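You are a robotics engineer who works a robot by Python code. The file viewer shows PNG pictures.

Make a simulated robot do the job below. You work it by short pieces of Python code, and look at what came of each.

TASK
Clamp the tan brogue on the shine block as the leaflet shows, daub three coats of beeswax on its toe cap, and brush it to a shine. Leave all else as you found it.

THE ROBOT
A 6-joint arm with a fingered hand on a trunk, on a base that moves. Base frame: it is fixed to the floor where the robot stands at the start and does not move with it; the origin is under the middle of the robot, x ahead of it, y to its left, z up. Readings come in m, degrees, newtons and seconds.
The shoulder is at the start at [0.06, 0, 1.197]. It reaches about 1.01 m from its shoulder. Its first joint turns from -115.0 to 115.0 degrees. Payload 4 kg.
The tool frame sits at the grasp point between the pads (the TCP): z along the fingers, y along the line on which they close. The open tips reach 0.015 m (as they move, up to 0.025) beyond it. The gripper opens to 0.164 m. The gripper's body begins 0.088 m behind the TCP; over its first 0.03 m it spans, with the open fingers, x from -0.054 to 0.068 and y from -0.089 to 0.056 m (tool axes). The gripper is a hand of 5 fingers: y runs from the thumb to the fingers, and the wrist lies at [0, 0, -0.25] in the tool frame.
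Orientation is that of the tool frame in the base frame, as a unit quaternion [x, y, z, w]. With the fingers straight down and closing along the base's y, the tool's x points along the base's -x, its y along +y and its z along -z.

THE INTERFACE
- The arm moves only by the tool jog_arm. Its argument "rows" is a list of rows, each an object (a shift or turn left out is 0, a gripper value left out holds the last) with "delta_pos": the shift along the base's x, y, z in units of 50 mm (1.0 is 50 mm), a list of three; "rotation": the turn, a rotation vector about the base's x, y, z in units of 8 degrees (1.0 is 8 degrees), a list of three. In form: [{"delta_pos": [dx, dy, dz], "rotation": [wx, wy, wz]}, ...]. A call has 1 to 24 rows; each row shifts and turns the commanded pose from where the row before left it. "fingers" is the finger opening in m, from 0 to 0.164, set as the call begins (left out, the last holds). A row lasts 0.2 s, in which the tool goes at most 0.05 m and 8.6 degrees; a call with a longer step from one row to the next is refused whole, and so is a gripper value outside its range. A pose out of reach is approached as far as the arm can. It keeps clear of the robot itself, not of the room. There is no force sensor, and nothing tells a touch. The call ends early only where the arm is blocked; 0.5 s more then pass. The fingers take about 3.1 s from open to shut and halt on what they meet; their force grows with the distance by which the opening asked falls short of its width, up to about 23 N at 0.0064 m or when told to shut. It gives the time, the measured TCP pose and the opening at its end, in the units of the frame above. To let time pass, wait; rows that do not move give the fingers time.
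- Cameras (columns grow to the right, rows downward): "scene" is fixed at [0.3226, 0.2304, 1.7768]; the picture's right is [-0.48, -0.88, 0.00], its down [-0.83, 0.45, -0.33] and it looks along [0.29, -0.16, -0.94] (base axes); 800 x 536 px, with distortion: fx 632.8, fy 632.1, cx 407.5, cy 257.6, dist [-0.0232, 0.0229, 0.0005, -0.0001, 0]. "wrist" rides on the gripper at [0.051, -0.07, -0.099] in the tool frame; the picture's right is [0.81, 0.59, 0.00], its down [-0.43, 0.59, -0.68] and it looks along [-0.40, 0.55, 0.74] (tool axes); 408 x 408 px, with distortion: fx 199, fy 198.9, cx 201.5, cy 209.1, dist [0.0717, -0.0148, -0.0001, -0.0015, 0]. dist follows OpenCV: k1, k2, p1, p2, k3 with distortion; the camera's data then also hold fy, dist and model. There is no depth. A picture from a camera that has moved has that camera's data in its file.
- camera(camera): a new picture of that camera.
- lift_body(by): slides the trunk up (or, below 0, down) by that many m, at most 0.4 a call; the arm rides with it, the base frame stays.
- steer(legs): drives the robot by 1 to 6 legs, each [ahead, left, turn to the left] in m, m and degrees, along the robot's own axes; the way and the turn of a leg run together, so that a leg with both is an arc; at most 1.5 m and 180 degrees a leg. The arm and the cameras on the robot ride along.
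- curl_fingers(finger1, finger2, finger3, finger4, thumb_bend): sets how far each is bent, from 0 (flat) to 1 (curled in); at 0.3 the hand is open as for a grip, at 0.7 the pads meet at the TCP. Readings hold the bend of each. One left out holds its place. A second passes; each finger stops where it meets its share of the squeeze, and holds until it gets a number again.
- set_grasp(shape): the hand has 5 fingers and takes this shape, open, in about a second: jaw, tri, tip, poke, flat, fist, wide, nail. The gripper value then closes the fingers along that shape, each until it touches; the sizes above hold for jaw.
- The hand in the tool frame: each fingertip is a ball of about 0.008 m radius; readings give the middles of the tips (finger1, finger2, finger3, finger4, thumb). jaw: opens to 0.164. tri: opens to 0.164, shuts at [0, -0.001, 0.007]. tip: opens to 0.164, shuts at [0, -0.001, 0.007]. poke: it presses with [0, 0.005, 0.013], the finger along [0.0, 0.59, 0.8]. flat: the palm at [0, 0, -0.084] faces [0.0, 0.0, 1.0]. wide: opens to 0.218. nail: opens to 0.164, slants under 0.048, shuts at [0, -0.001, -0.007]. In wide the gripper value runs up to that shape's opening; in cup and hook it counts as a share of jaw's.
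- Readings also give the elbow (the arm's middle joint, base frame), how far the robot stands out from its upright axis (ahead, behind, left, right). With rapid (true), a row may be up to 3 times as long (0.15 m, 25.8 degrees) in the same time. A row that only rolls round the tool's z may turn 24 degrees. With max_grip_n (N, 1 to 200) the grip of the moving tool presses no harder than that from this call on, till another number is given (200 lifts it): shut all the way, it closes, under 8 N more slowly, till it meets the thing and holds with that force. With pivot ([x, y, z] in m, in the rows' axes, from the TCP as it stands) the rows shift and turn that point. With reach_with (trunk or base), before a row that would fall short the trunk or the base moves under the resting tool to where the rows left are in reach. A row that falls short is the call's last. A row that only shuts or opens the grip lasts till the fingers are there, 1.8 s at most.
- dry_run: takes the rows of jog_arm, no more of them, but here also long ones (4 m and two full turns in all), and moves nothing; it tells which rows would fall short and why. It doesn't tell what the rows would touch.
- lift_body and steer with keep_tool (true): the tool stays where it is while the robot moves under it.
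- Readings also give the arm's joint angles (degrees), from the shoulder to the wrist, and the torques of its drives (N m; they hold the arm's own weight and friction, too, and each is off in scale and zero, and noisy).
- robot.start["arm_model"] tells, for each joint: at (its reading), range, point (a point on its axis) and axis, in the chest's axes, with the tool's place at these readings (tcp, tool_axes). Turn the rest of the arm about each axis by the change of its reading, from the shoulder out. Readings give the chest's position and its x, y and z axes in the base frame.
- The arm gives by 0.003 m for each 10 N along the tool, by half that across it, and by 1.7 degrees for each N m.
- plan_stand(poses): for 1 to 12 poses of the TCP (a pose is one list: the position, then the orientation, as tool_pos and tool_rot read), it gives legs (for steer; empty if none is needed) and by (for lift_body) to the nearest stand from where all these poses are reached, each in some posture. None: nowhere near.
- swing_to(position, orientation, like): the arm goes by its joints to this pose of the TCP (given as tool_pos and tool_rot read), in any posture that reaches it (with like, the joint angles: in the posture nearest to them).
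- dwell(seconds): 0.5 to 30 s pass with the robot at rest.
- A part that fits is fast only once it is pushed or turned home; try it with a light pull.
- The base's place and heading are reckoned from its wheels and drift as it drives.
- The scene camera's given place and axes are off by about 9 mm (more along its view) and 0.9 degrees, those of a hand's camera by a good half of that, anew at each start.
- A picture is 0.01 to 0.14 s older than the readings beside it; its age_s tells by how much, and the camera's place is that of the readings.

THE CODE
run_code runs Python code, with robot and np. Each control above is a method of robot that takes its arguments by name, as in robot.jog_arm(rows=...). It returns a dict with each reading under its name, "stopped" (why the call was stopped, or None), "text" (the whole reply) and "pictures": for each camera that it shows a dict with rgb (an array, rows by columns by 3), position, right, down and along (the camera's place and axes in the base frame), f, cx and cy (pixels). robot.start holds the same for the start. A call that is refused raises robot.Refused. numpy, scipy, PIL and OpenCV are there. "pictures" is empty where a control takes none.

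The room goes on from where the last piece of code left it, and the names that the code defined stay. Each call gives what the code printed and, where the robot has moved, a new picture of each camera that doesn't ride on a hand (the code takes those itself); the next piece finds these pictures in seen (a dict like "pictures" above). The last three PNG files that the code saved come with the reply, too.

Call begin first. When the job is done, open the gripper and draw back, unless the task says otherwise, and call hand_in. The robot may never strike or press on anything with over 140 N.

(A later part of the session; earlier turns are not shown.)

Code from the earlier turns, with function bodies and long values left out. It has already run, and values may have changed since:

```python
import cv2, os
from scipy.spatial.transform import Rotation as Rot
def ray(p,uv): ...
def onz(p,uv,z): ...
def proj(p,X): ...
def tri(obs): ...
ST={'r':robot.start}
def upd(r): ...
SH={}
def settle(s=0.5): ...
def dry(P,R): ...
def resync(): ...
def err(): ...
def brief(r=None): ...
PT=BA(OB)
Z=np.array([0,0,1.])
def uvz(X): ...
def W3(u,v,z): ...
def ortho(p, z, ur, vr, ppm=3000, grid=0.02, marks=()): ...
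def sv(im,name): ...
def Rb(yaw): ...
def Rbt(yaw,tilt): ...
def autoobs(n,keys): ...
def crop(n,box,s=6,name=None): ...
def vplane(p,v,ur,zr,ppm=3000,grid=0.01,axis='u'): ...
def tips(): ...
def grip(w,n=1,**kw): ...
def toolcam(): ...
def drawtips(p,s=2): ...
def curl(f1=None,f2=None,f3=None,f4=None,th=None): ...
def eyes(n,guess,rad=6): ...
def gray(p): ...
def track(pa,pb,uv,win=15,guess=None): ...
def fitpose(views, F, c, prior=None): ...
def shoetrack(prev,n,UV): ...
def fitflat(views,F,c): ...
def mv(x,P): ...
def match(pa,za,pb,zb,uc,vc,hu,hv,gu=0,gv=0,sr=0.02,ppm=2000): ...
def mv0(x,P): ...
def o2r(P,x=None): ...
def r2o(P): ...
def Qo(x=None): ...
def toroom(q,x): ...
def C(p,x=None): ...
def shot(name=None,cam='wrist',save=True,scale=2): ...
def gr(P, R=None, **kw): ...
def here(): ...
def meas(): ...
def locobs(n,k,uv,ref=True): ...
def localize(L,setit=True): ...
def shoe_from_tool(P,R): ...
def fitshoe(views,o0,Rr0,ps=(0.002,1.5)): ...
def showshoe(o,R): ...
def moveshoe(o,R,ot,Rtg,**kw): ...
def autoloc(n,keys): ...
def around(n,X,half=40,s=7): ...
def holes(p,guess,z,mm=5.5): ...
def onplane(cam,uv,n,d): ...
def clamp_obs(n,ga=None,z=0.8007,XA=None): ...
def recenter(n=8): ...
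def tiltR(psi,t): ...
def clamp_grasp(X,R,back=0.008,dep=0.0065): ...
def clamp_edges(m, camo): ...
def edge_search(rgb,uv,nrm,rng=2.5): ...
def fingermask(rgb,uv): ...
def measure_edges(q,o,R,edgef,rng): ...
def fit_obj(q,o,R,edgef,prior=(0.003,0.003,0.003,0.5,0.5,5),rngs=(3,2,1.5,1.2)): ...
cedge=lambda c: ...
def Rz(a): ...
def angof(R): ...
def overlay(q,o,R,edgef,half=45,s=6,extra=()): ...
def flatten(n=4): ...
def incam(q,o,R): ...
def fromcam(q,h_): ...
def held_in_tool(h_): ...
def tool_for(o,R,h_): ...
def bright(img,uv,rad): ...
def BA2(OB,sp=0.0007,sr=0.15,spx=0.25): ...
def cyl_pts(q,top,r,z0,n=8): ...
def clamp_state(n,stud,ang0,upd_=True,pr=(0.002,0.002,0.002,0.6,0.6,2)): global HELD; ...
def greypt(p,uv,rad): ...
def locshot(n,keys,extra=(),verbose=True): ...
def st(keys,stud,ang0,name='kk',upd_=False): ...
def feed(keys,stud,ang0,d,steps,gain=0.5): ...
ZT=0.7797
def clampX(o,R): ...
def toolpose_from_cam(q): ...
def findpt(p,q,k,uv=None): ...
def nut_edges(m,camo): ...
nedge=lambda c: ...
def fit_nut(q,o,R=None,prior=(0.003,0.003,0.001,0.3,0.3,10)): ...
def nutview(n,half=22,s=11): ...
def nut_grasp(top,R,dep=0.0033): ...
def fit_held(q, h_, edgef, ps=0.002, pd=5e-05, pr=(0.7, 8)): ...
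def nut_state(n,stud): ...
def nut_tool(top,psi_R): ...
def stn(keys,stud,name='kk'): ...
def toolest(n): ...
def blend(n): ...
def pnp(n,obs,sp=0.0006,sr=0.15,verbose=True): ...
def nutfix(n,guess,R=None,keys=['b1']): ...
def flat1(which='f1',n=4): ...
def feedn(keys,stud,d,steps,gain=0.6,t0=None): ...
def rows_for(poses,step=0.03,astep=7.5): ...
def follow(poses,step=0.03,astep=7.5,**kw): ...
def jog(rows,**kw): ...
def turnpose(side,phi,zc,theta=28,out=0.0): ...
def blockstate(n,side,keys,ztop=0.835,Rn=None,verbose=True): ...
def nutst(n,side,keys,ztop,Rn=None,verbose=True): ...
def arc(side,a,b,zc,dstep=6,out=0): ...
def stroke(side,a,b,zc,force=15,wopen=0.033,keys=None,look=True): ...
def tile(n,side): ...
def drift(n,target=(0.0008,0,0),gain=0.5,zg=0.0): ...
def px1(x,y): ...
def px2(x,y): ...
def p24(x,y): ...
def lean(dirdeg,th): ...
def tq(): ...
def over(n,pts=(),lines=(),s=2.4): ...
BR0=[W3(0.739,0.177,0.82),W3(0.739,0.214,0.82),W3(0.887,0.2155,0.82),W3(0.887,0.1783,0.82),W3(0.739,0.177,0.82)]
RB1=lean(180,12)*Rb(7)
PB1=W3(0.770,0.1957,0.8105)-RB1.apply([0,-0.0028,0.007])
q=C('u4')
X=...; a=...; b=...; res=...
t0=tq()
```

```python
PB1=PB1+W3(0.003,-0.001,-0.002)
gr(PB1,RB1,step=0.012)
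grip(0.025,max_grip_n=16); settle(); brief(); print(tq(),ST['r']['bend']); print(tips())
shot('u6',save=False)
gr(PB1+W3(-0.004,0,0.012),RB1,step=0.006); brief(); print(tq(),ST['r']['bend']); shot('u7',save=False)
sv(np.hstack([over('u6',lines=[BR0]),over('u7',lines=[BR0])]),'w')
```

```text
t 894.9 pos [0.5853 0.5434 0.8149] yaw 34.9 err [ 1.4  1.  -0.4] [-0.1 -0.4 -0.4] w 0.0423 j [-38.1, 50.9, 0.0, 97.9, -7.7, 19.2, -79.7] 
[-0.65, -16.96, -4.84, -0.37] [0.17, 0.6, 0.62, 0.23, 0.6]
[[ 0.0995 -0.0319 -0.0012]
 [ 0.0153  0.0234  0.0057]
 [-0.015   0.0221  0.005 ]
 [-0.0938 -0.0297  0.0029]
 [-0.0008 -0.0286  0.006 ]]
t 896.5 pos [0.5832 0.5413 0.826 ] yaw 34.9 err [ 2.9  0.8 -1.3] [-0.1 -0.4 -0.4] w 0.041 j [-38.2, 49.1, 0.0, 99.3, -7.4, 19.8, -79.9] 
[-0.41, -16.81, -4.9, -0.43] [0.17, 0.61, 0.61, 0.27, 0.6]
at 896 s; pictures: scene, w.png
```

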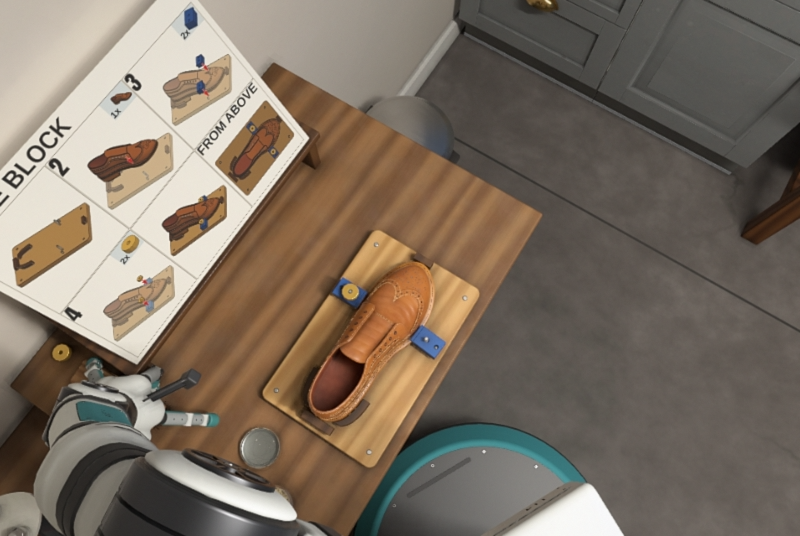

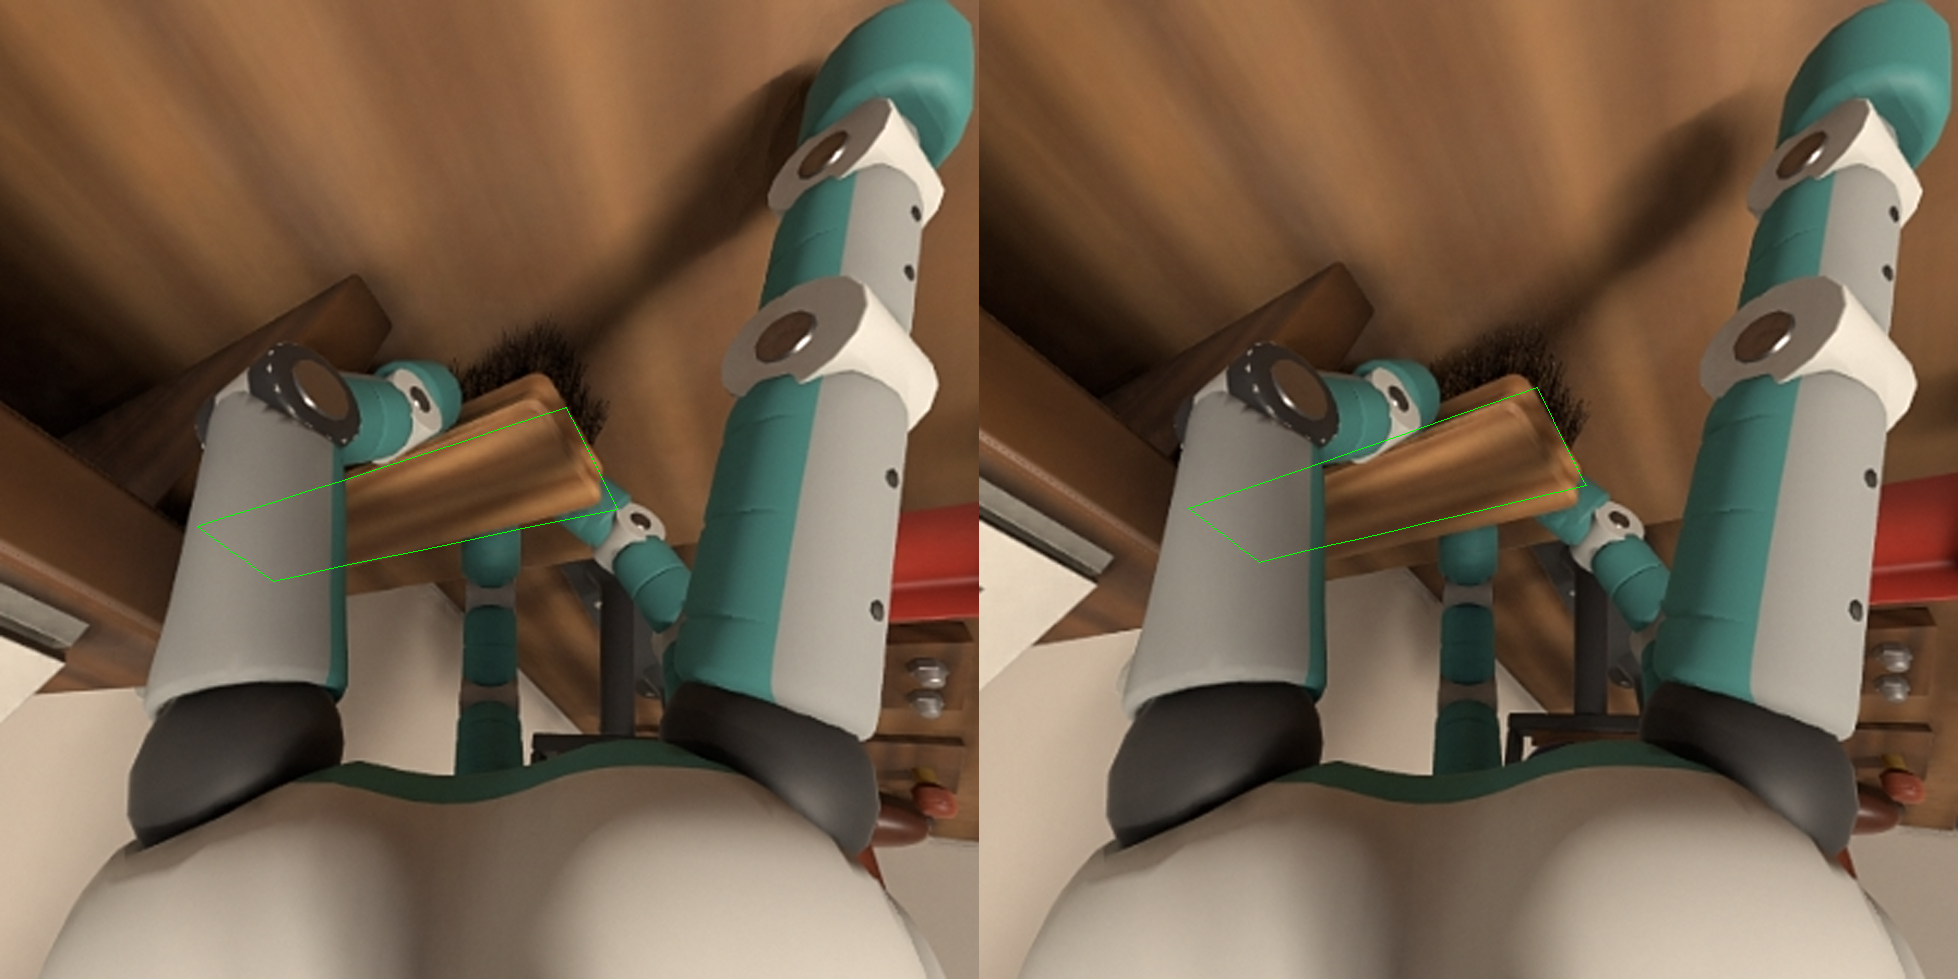

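```python
gr(PB1+W3(-0.03,0.008,0.03),RB1,step=0.012); 
gr(PB1+W3(-0.06,0.008,0.12),RB1,step=0.02); shot('u8',save=False); print(ST['r']['bend'],ST['r']['width'])
gr(W3(0.665,0.17,0.95),RB1,step=0.02)
RB2=Rz(-97)*RB1
gr(W3(0.665,0.12,0.96),RB2,step=0.02,astep=6); brief(); shot('u9',save=False); print(ST['r']['bend'])
sv(np.hstack([over('u8'),over('u9')]),'w')
```

```text
[0.17, 0.62, 0.61, 0.27, 0.59] 0.0431
t 907.0 pos [0.5309 0.4221 0.9612] yaw -61.6 err [ 3.3 -1.5  1.2] [-0.5  0.3 -0. ] w 0.0418 j [-35.7, 28.0, 0.0, 111.3, -16.7, 45.5, 19.7] 
[0.17, 0.61, 0.61, 0.27, 0.6]
at 907 s; pictures: scene, w.png
```

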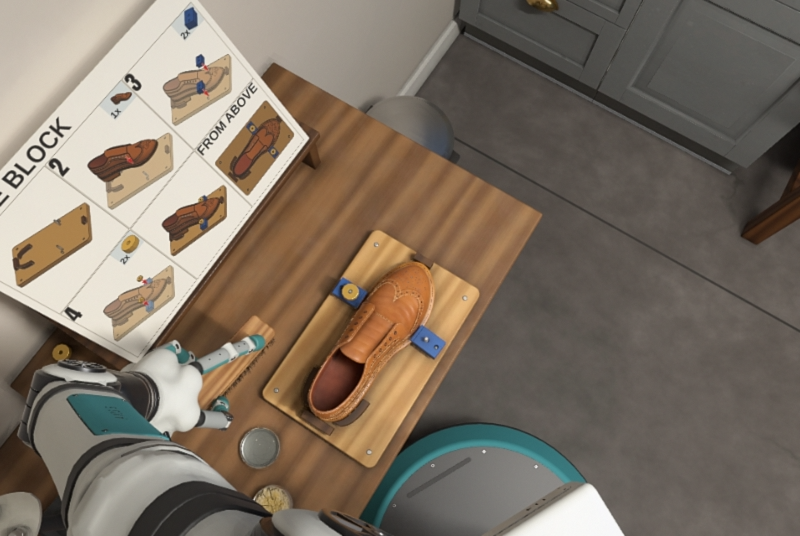

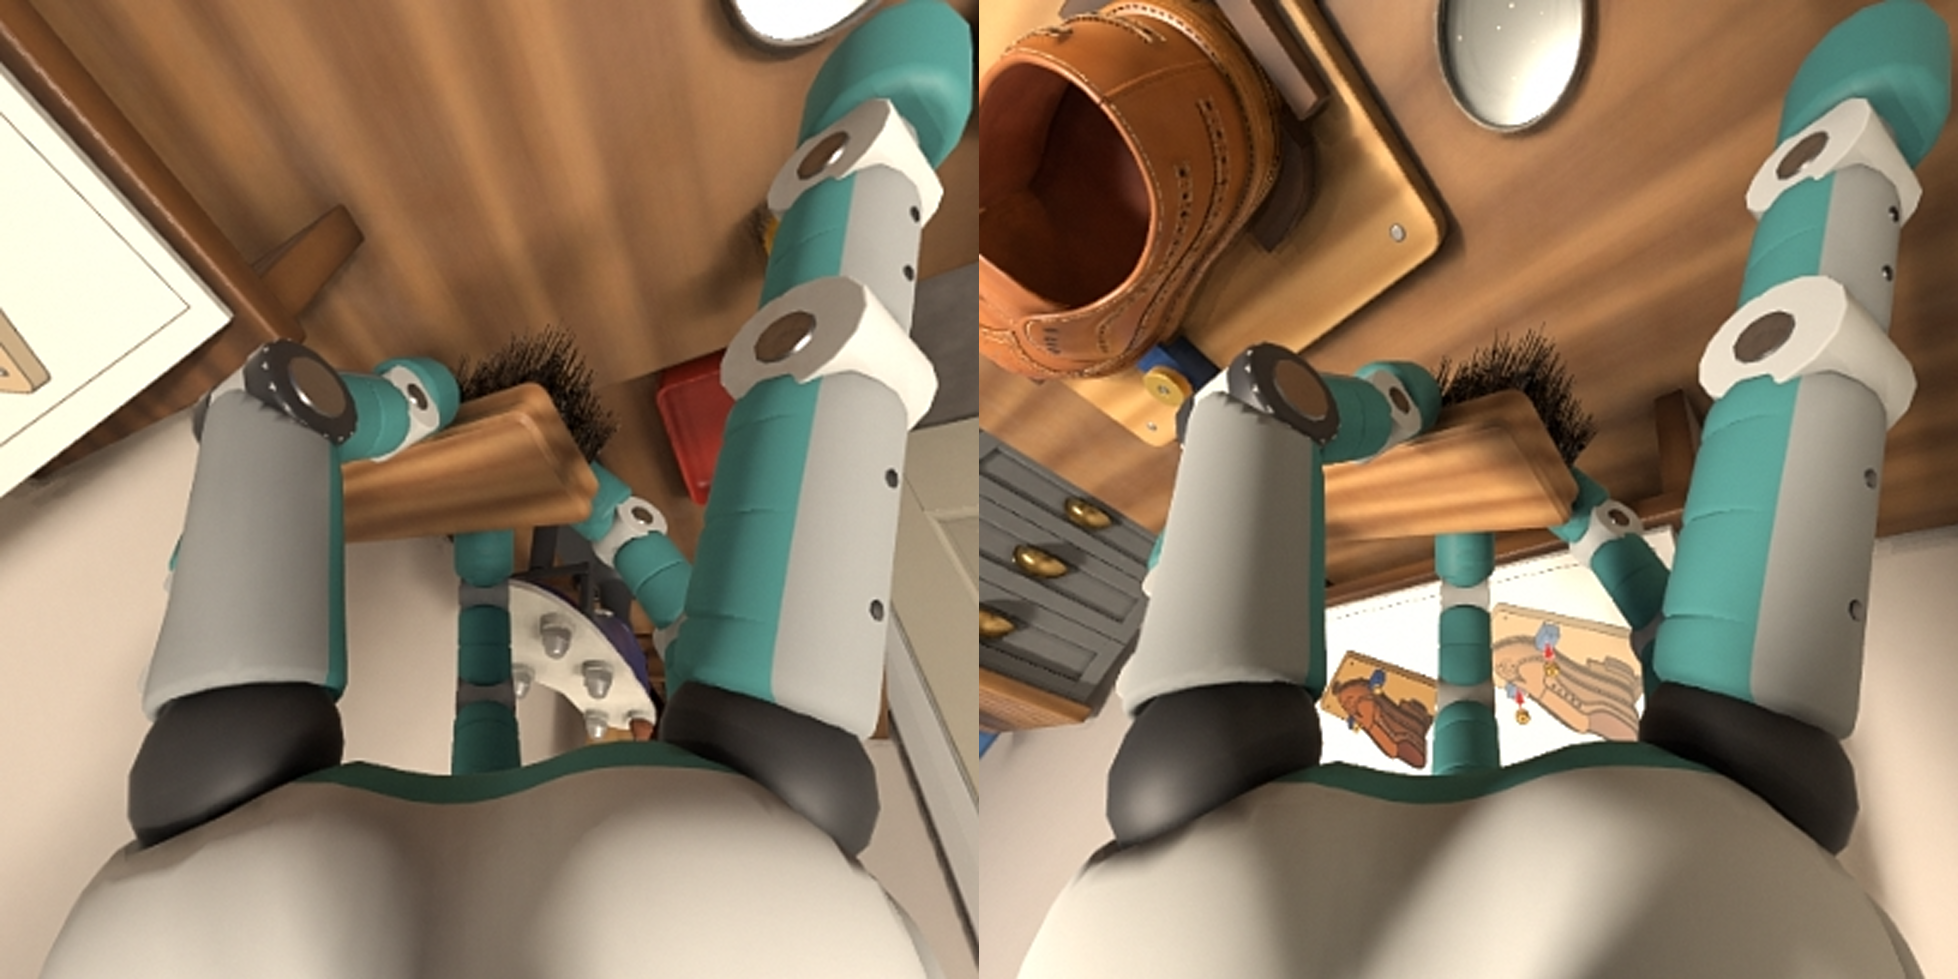

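```python
gr(W3(0.705,0.035,0.92),RB2,step=0.025); gr(W3(0.705,0.035,0.85),RB2,step=0.02); t0=tq(); print(t0)
shot('v1',save=False); shot('s6','scene',save=False)
for z in (0.835,0.825,0.820):
    gr(W3(0.705,0.035,z),RB2,step=0.008); print(z,tq(),ST['r']['bend'])
shot('v2',save=False)
sv(np.hstack([over('v1'),over('v2')]),'w')
```

```text
[-0.63, -16.36, -4.36, -0.01]
0.835 [-0.42, -16.28, -4.06, -0.02] [0.17, 0.61, 0.61, 0.27, 0.6]
0.825 [-0.15, -15.9, -3.68, -0.05] [0.17, 0.6, 0.61, 0.27, 0.6]
0.82 [-0.27, -15.81, -3.59, -0.09] [0.17, 0.6, 0.61, 0.27, 0.6]
at 914 s; pictures: scene, w.png
```

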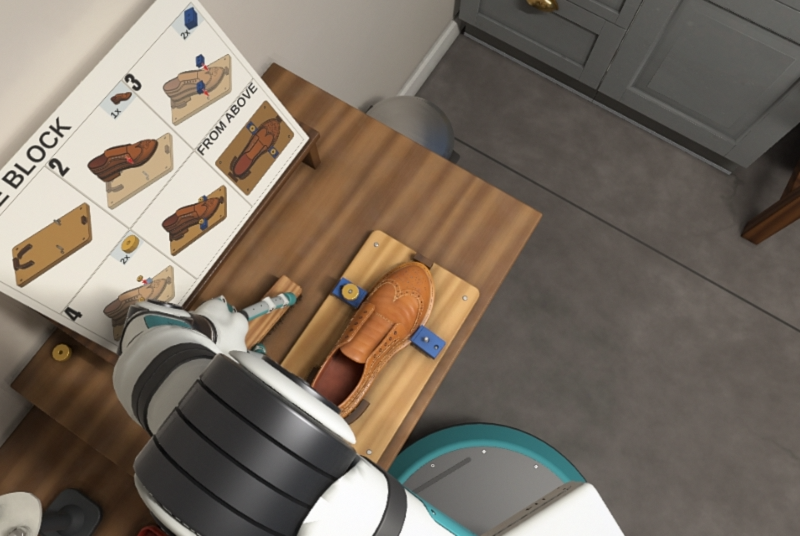

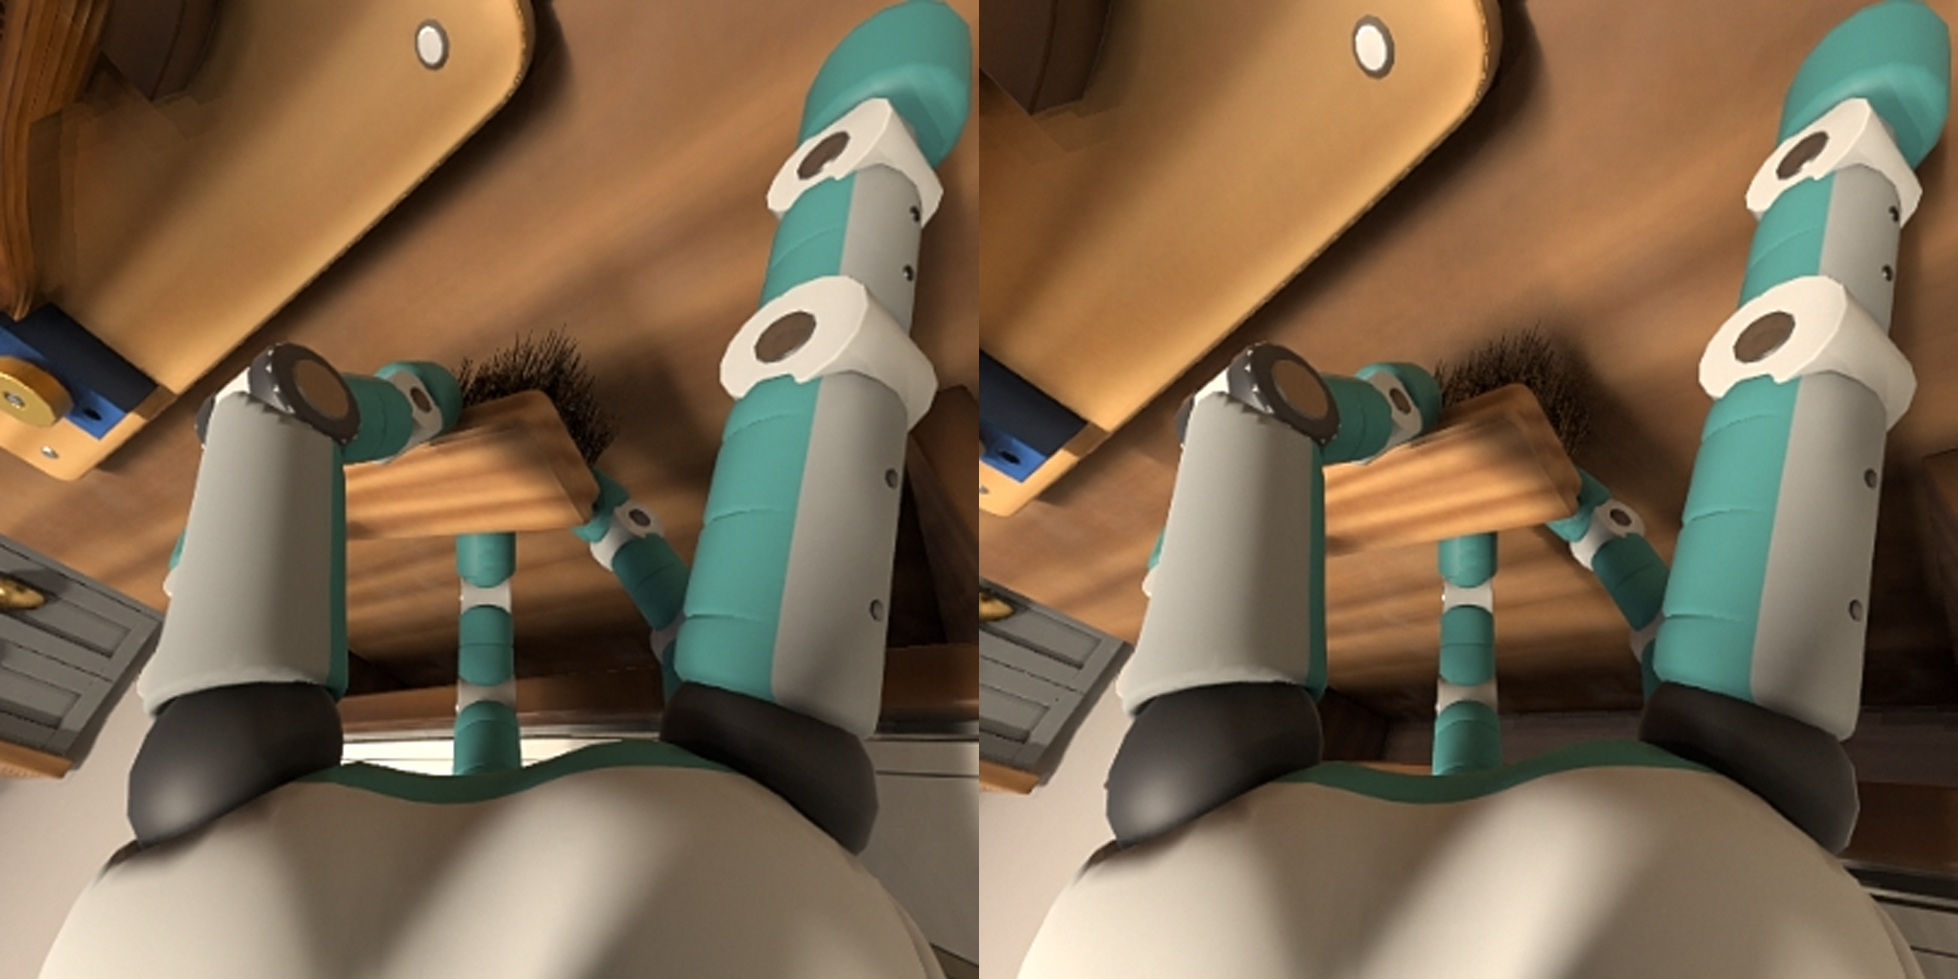

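```python
print(PB1[2])
gr(W3(0.705,0.035,0.8150),RB2,step=0.004); print(tq())
grip(0.056); settle(); print(tq(),ST['r']['bend']); shot('v3',save=False)
gr(W3(0.703,0.04,0.86),RB2,step=0.015); gr(W3(0.69,0.06,0.95),RB2); shot('v4',save=False)
sv(np.hstack([over('v3'),over('v4')]),'w')
```

```text
0.8152760866336473
[-0.2, -15.77, -3.33, -0.05]
[-0.38, -16.4, -4.07, -0.05] [0.05, 0.56, 0.57, 0.0, 0.57]
at 921 s; pictures: scene, w.png
```

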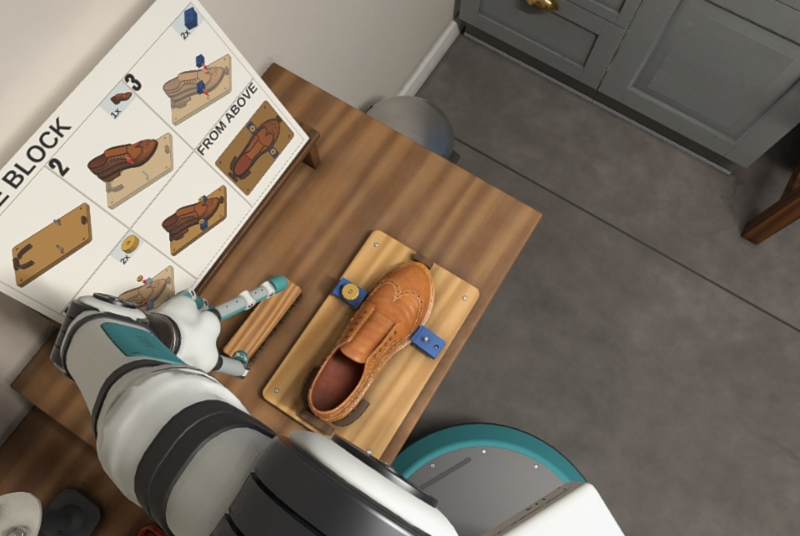

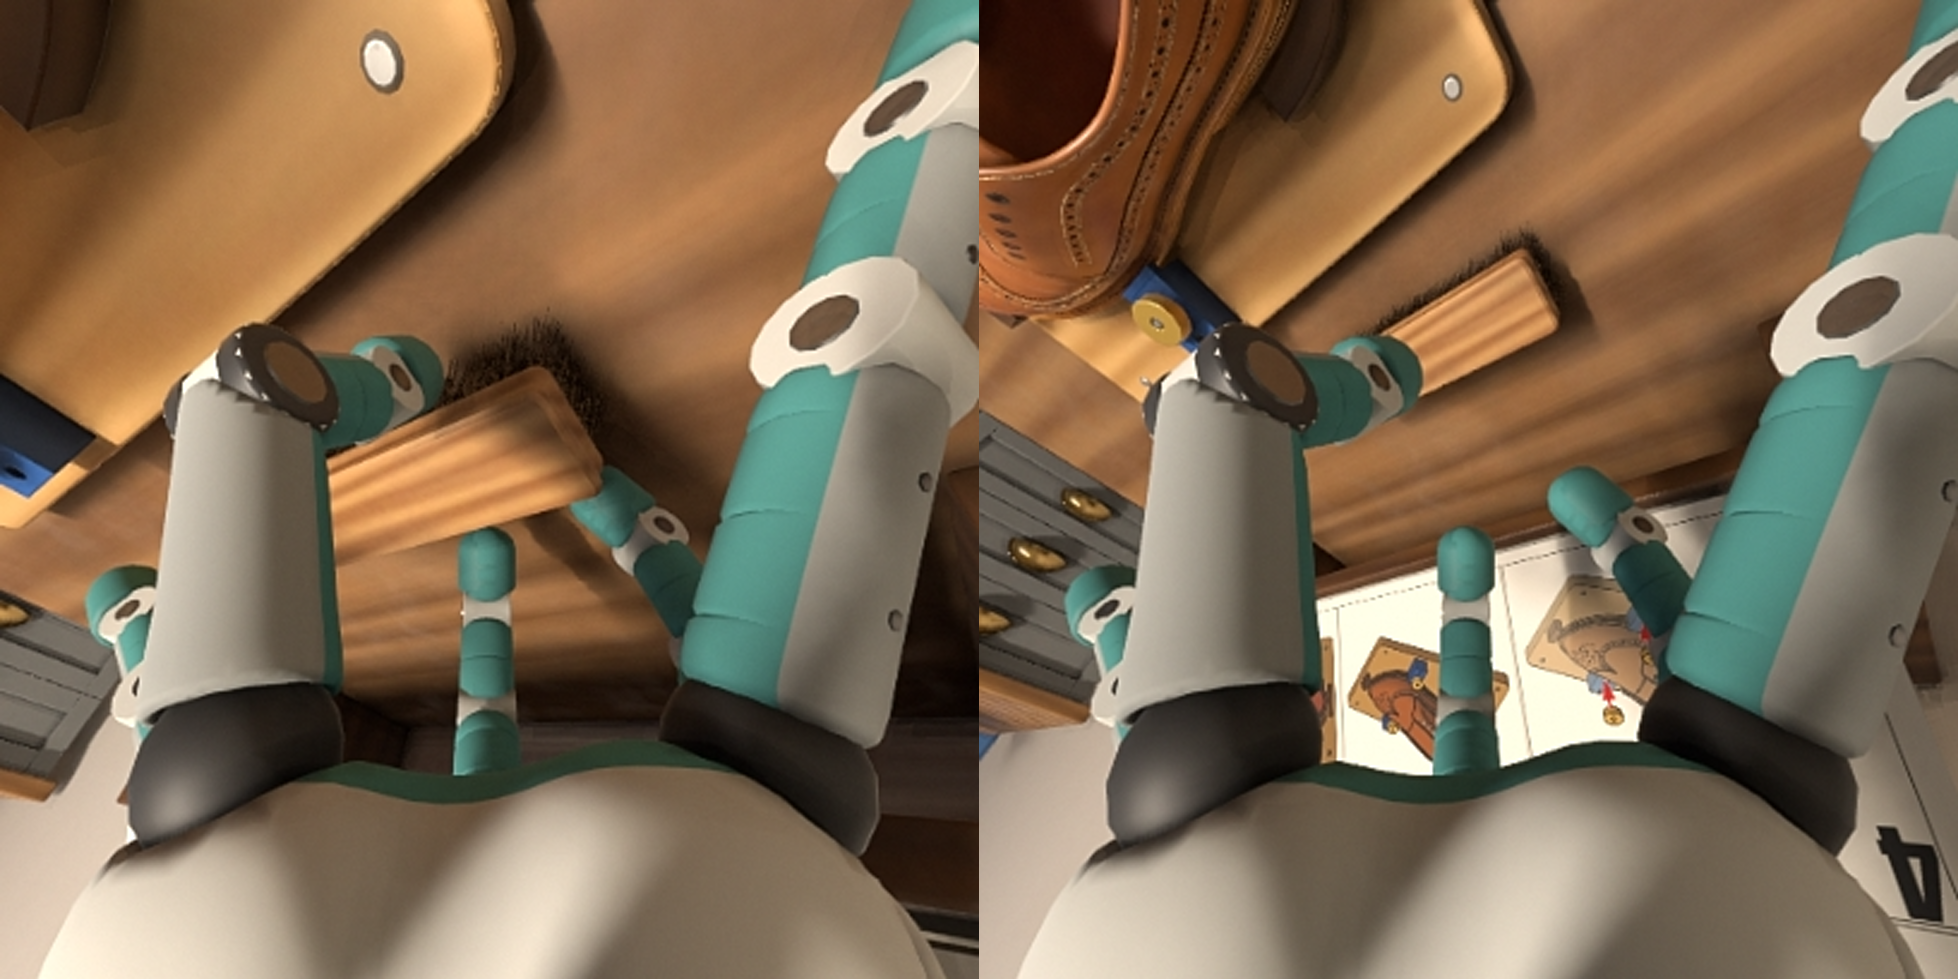

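```python
RH=Rb(-99)
gr(W3(0.70,0.19,0.97),RH); resync()
for b in (0.66,0.75):
    for k in range(3): curl(f1=b,f2=b,f3=0.3,f4=b,th=b)
    print(b,ST['r']['bend'],tips().round(4).tolist())
shot('w1',save=False); sv(over('w1'),'w'); brief()
```

```text
0.66 [0.61, 0.66, 0.3, 0.58, 0.66] [[0.0229, -0.0084, 0.0086], [0.0096, 0.013, 0.0068], [-0.0526, 0.0732, 0.0069], [-0.0287, -0.0087, 0.0099], [0.0, -0.0156, 0.007]]
0.75 [0.68, 0.71, 0.3, 0.68, 0.73] [[0.0125, -0.0018, 0.0058], [0.0032, 0.0075, 0.0052], [-0.0526, 0.0732, 0.0069], [-0.0113, -0.0035, 0.0058], [0.0002, -0.0038, 0.0049]]
t 929.8 pos [0.5266 0.5014 0.9693] yaw -70.6 err [ 0.   0.  -0.1] [0. 0. 0.] w 0.0 j [-37.3, 30.2, 0.0, 104.9, 0.0, 45.3, 18.2]
at 930 s; pictures: scene, w.png
```

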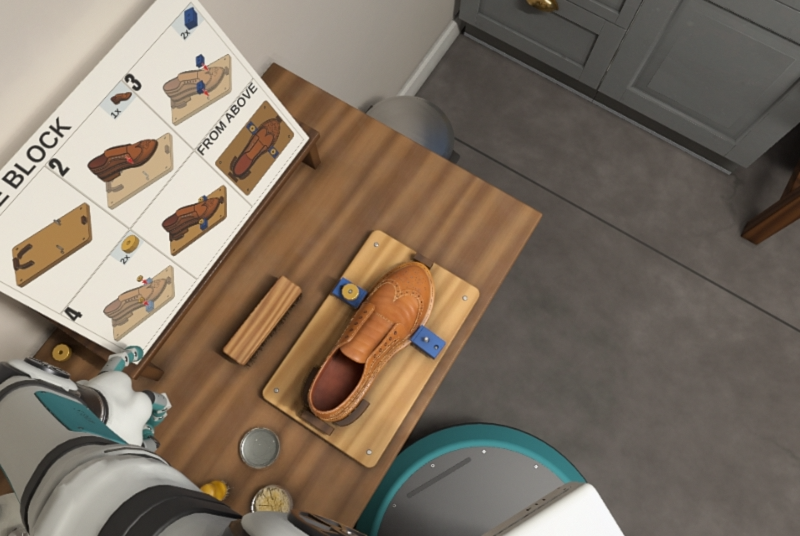

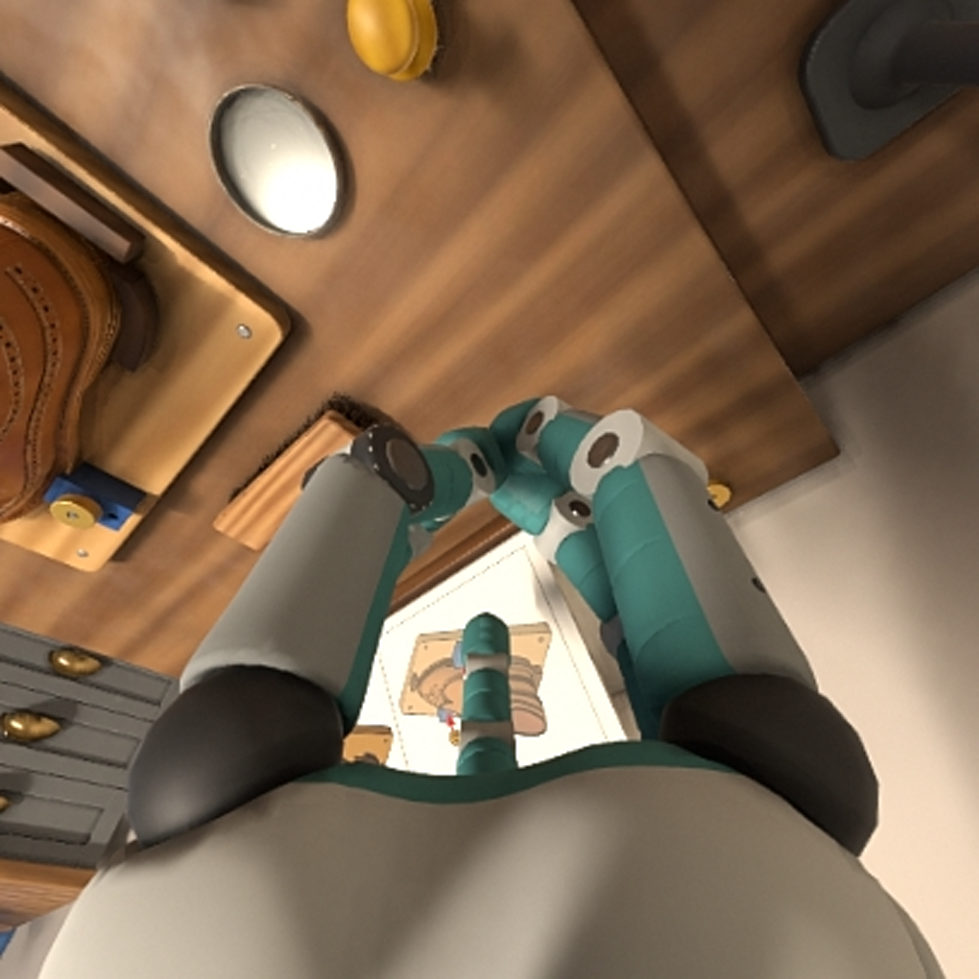

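```python
def toolray(n,uv):
    q=C(n); P,R=toolpose_from_cam(q); return R.inv().apply(q['position']-P),R.inv().apply(ray(q,uv)[0])
def onfinger(n,uv,alpha,side):
    o,d=toolray(n,uv); a=np.radians(alpha); er=np.array([np.cos(a),np.sin(a),0]); en=np.array([-np.sin(a),np.cos(a),0])
    t=(side-o@en)/(d@en); X=o+t*d; return round(X@er,4),round(X[2],4)
for n,uv,uv2 in [('w1',(405,462),(478,463)),('u6',(320,390),(420,398)),('u3',(275,365),(388,362)),('L1',(220,333),(338,314))]:
    print(n,'thumb knuckle',onfinger(n,p24(*uv),-90,0.0105),'distal joint',onfinger(n,p24(*uv2),-90,0.008))
print('f1 w1',onfinger('w1',p24(601,450),-18,-0.0095),onfinger('w1',p24(535,420),-18,-0.008))
print('f1 u6 (0.17)',onfinger('u6',p24(785,335),-18,-0.0095),onfinger('u6',p24(825,155),-18,-0.008))
print('f1 u3 (0)',onfinger('u3',p24(830,320),-18,-0.0095),onfinger('u3',p24(908,100),-18,-0.008))
```

```text
w1 thumb knuckle (np.float64(0.0414), np.float64(-0.0393)) distal joint (np.float64(0.0159), np.float64(-0.0114))
u6 thumb knuckle (np.float64(0.0603), np.float64(-0.0412)) distal joint (np.float64(0.0385), np.float64(-0.0108))
u3 thumb knuckle (np.float64(0.0673), np.float64(-0.0444)) distal joint (np.float64(0.0489), np.float64(-0.0105))
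L1 thumb knuckle (np.float64(0.0743), np.float64(-0.0473)) distal joint (np.float64(0.0624), np.float64(-0.0127))
f1 w1 (np.float64(0.0455), np.float64(-0.039)) (np.float64(0.0296), np.float64(-0.0086))
f1 u6 (0.17) (np.float64(0.0752), np.float64(-0.047)) (np.float64(0.0938), np.float64(-0.0179))
f1 u3 (0) (np.float64(0.0791), np.float64(-0.0502)) (np.float64(0.1016), np.float64(-0.0234))
at 930 s; pictures: none, as the robot has not moved
```

```python
r=upd(robot.lift_body(by=-0.05,keep_tool=True)); settle(); resync()
T3=np.array([-0.0526,0.0732,0.0069])
RH=lean(-45,2)*Rb(-99)
def hook(u,v,z,R=None,**kw):
    R=RH if R is None else R
    return gr(W3(u,v,z)-R.apply(T3),R,**kw)
print(dry(r2o(W3(0.960,0.181,0.790)-RH.apply(T3)),Qo().inv()*RH))
hook(0.77,0.20,0.94); hook(0.88,0.20,0.93,step=0.025); hook(0.925,0.20,0.86,step=0.02); brief(); print(tq())
shot('w2',save=False); N2=W3(0.942,0.1995,0.7922); sv(over('w2',[N2,W3(0.978,0.284,ZT),W3(0.978,0.158,ZT)]),'w')
```

```text
every row is in reach
fingertips at the last pose, as now bent (base frame): [[0.665, 0.655, 0.794], [0.677, 0.65, 0.794], [0.757, 0.618, 0.789], [0.672, 0.633, 0.793], [0.667, 0.643, 0.795]]
t 937.0 pos [0.6303 0.6409 0.8694] yaw -70.4 err [-1.2 -2.2 -0.6] [-0.1 -0.1  0. ] w 0.0 j [-40.7, 59.8, 0.0, 60.1, 1.8, 61.0, 20.6] 
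[-0.38, -20.36, -7.31, -0.17]
at 937 s; pictures: scene, w.png
```

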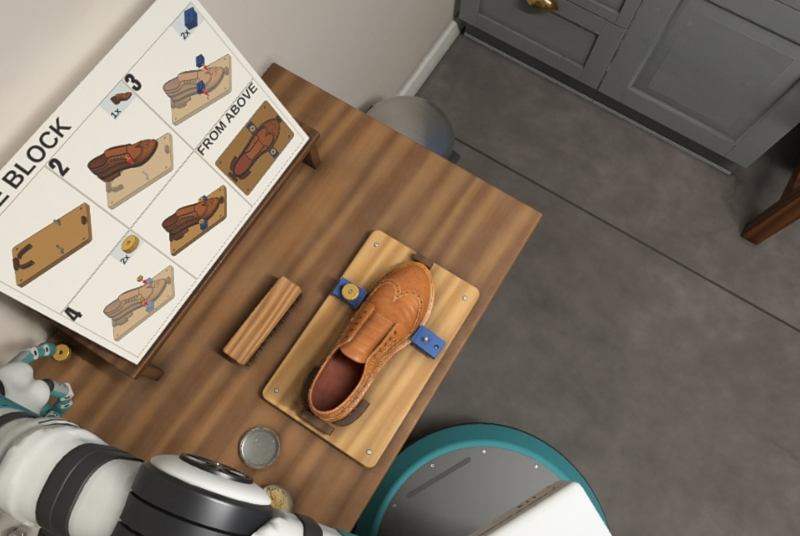

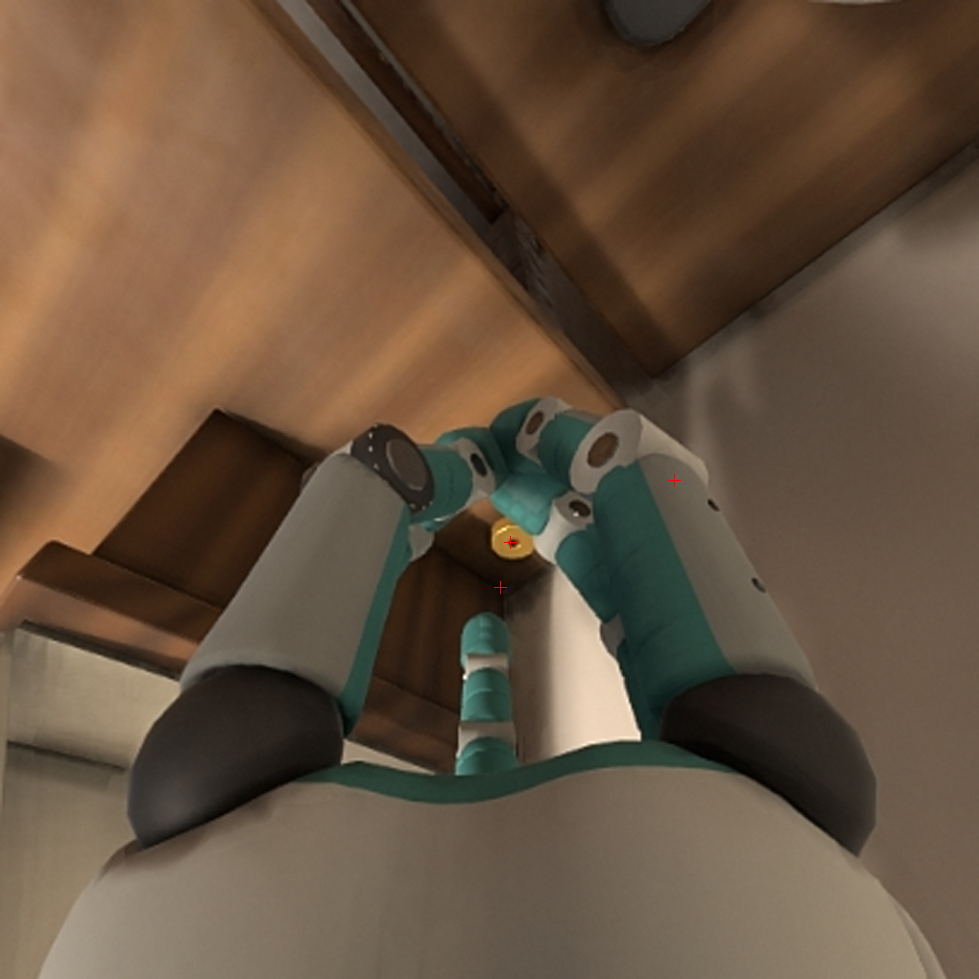

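```python
o,R,e,m=fit_nut(C('w2'),N2,prior=(0.004,0.004,0.00003,0.2,0.2,10)); print(uvz(o),e,m); N2=o
t0=tq()
n=uvz(N2); hook(n[0]+0.008,n[1]-0.010,0.825,step=0.012); print(tq())
hook(n[0]+0.017,n[1]-0.018,0.812,step=0.008); print(tq()); brief()
shot('w3',save=False); o,R,e,m=fit_nut(C('w3'),N2,prior=(0.004,0.004,0.00003,0.2,0.2,10)); print(uvz(o),e,m)
P,R=meas(); print('tip',uvz(P+R.apply(tips()[2])))
sv(over('w3',[o,W3(0.978,0.158,ZT)]),'w')
```

```text
[0.9434 0.2004 0.7922] 0.2142482470056951 44
[-0.48, -21.18, -7.5, -0.17]
[-0.24, -21.45, -7.61, -0.13]
t 940.2 pos [0.6715 0.6435 0.8213] yaw -70.4 err [ 0.5 -1.1 -0.7] [-0.1 -0.1  0. ] w 0.0 j [-38.7, 72.0, 0.0, 44.2, 1.7, 64.8, 18.8] 
[0.9427 0.2003 0.7922] 0.2580170724960366 64
tip [0.9604 0.1812 0.8115]
at 940 s; pictures: scene, w.png
```

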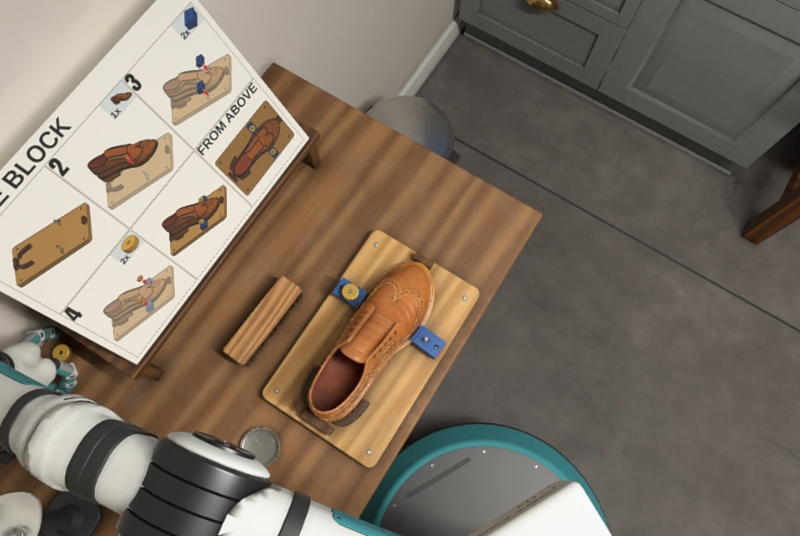

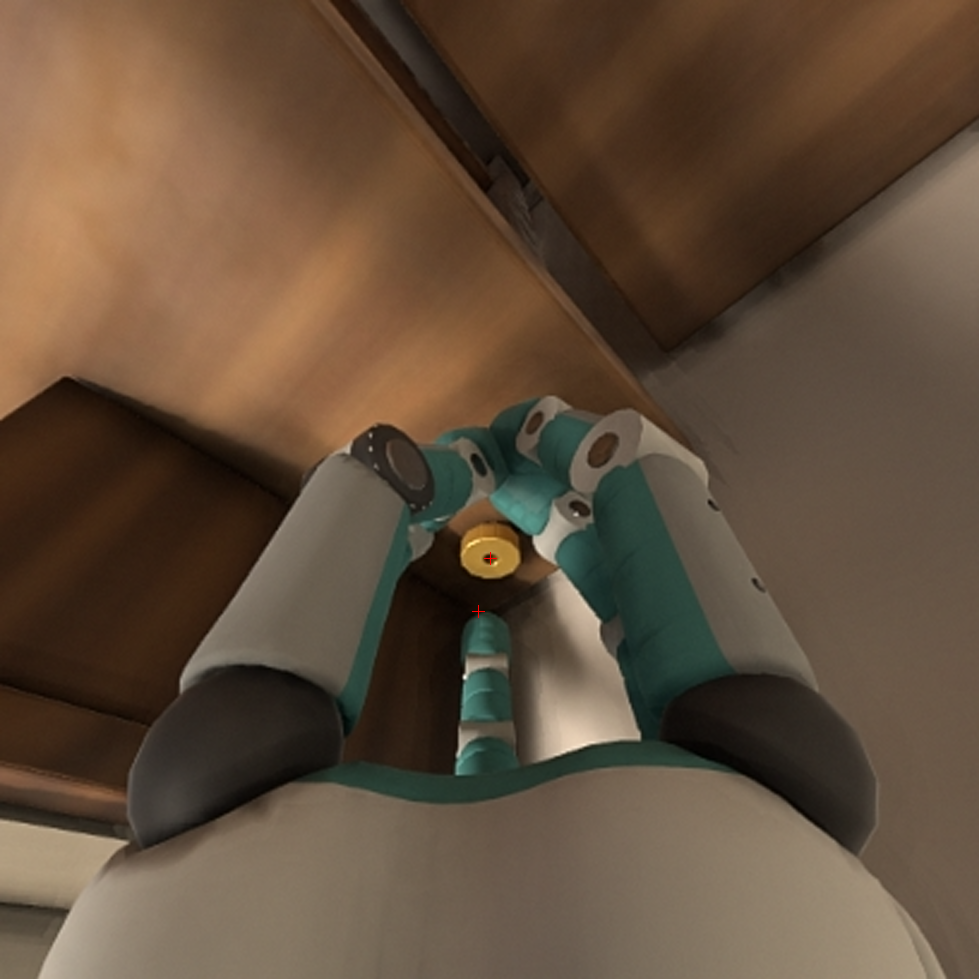

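```python
N2=o; n=uvz(N2); t0=tq()
hook(n[0]+0.018,n[1]-0.018,0.800,step=0.006); print(tq(),ST['r']['bend'][2])
hook(n[0]+0.018,n[1]-0.018,0.7912,step=0.005); print(tq(),ST['r']['bend'][2])
def RHb(beta): return lean(beta,2)*Rb(beta-54)
def seenut(name,guess):
    shot(name,save=False); q=C(name)
    best=None
    for du,dv in [(0,0),(0.003,0),(-0.003,0),(0,0.003),(0,-0.003)]:
        try: o,R,e,m=fit_obj(q,guess+W3(du,dv,0),Rz(0),nedge,prior=(0.006,0.006,0.00003,0.2,0.2,10))
        except Exception as ex: continue
        if best is None or e<best[2]: best=(o,R,e,m)
    return best
def push(dirdeg,dist,beta,z=0.7912):
    global N2,RH
    n=uvz(N2); d=np.array([np.cos(np.radians(dirdeg)),np.sin(np.radians(dirdeg))])
    RH=RHb(beta); a=n[:2]-d*0.0255; hook(a[0],a[1],z,step=0.006,astep=5)
    b=n[:2]+d*(dist-0.0215); hook(b[0],b[1],z,step=0.005)
    o,R,e,m=seenut('w4',N2+W3(d[0]*dist,d[1]*dist,0)); N2=o; print('nut',uvz(o).round(4),'fit %.2f %d'%(e,m),tq(),ST['r']['bend'][2])
push(138,0.015,-45)
sv(over('w4',[N2]),'w')
```

```text
[-0.7, -21.24, -8.11, -0.14] 0.3
[-0.49, -21.21, -7.95, -0.13] 0.3
nut [0.9313 0.2146 0.7922] fit 0.23 64 [-0.55, -20.84, -7.68, -0.07] 0.3
at 946 s; pictures: scene, w.png
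```

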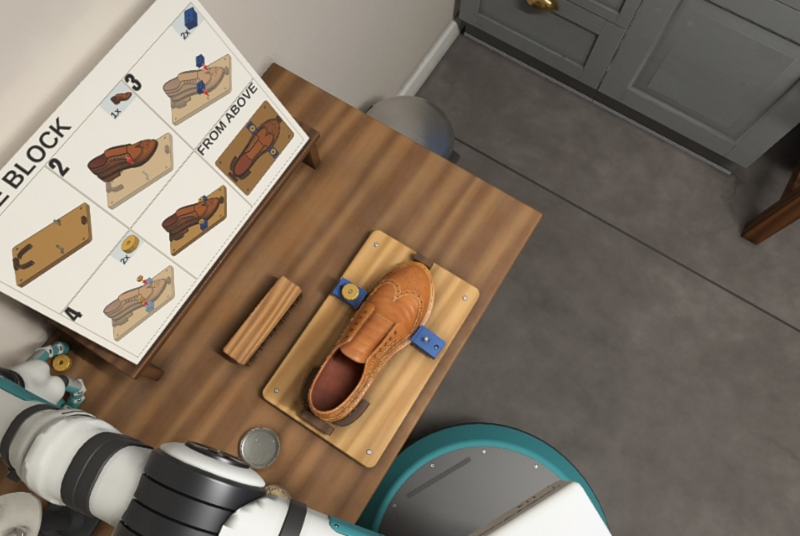

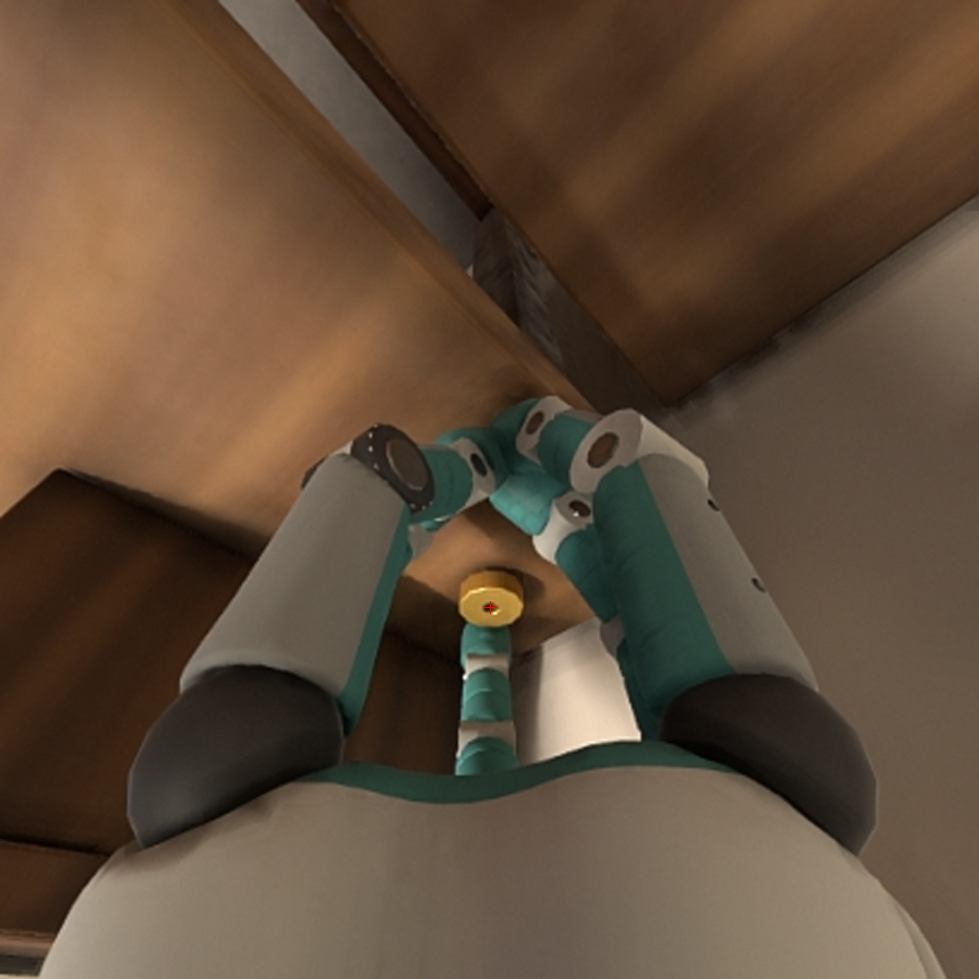

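```python
push(162,0.015,-33)
for i in range(5):
    n=uvz(N2); ang=np.degrees(np.arctan2(0.232-n[1],-0.07))%360
    push(ang,0.018,-22)
sv(over('w4',[N2]),'w')
```

```text
nut [0.9152 0.216  0.7922] fit 0.26 64 [-0.5, -20.06, -7.56, -0.02] 0.3
nut [0.8991 0.2207 0.7922] fit 0.34 66 [-0.42, -19.47, -6.72, -0.1] 0.3
nut [0.8812 0.2225 0.7922] fit 0.30 64 [-0.52, -19.24, -6.73, -0.03] 0.3
nut [0.8636 0.2254 0.7922] fit 0.33 65 [-0.62, -18.45, -6.28, -0.06] 0.3
nut [0.8451 0.2269 0.7922] fit 0.26 65 [-0.54, -18.32, -6.1, -0.11] 0.3
nut [0.8273 0.2292 0.7922] fit 0.22 62 [-0.59, -17.83, -5.6, -0.06] 0.3
at 964 s; pictures: scene, w.png
```

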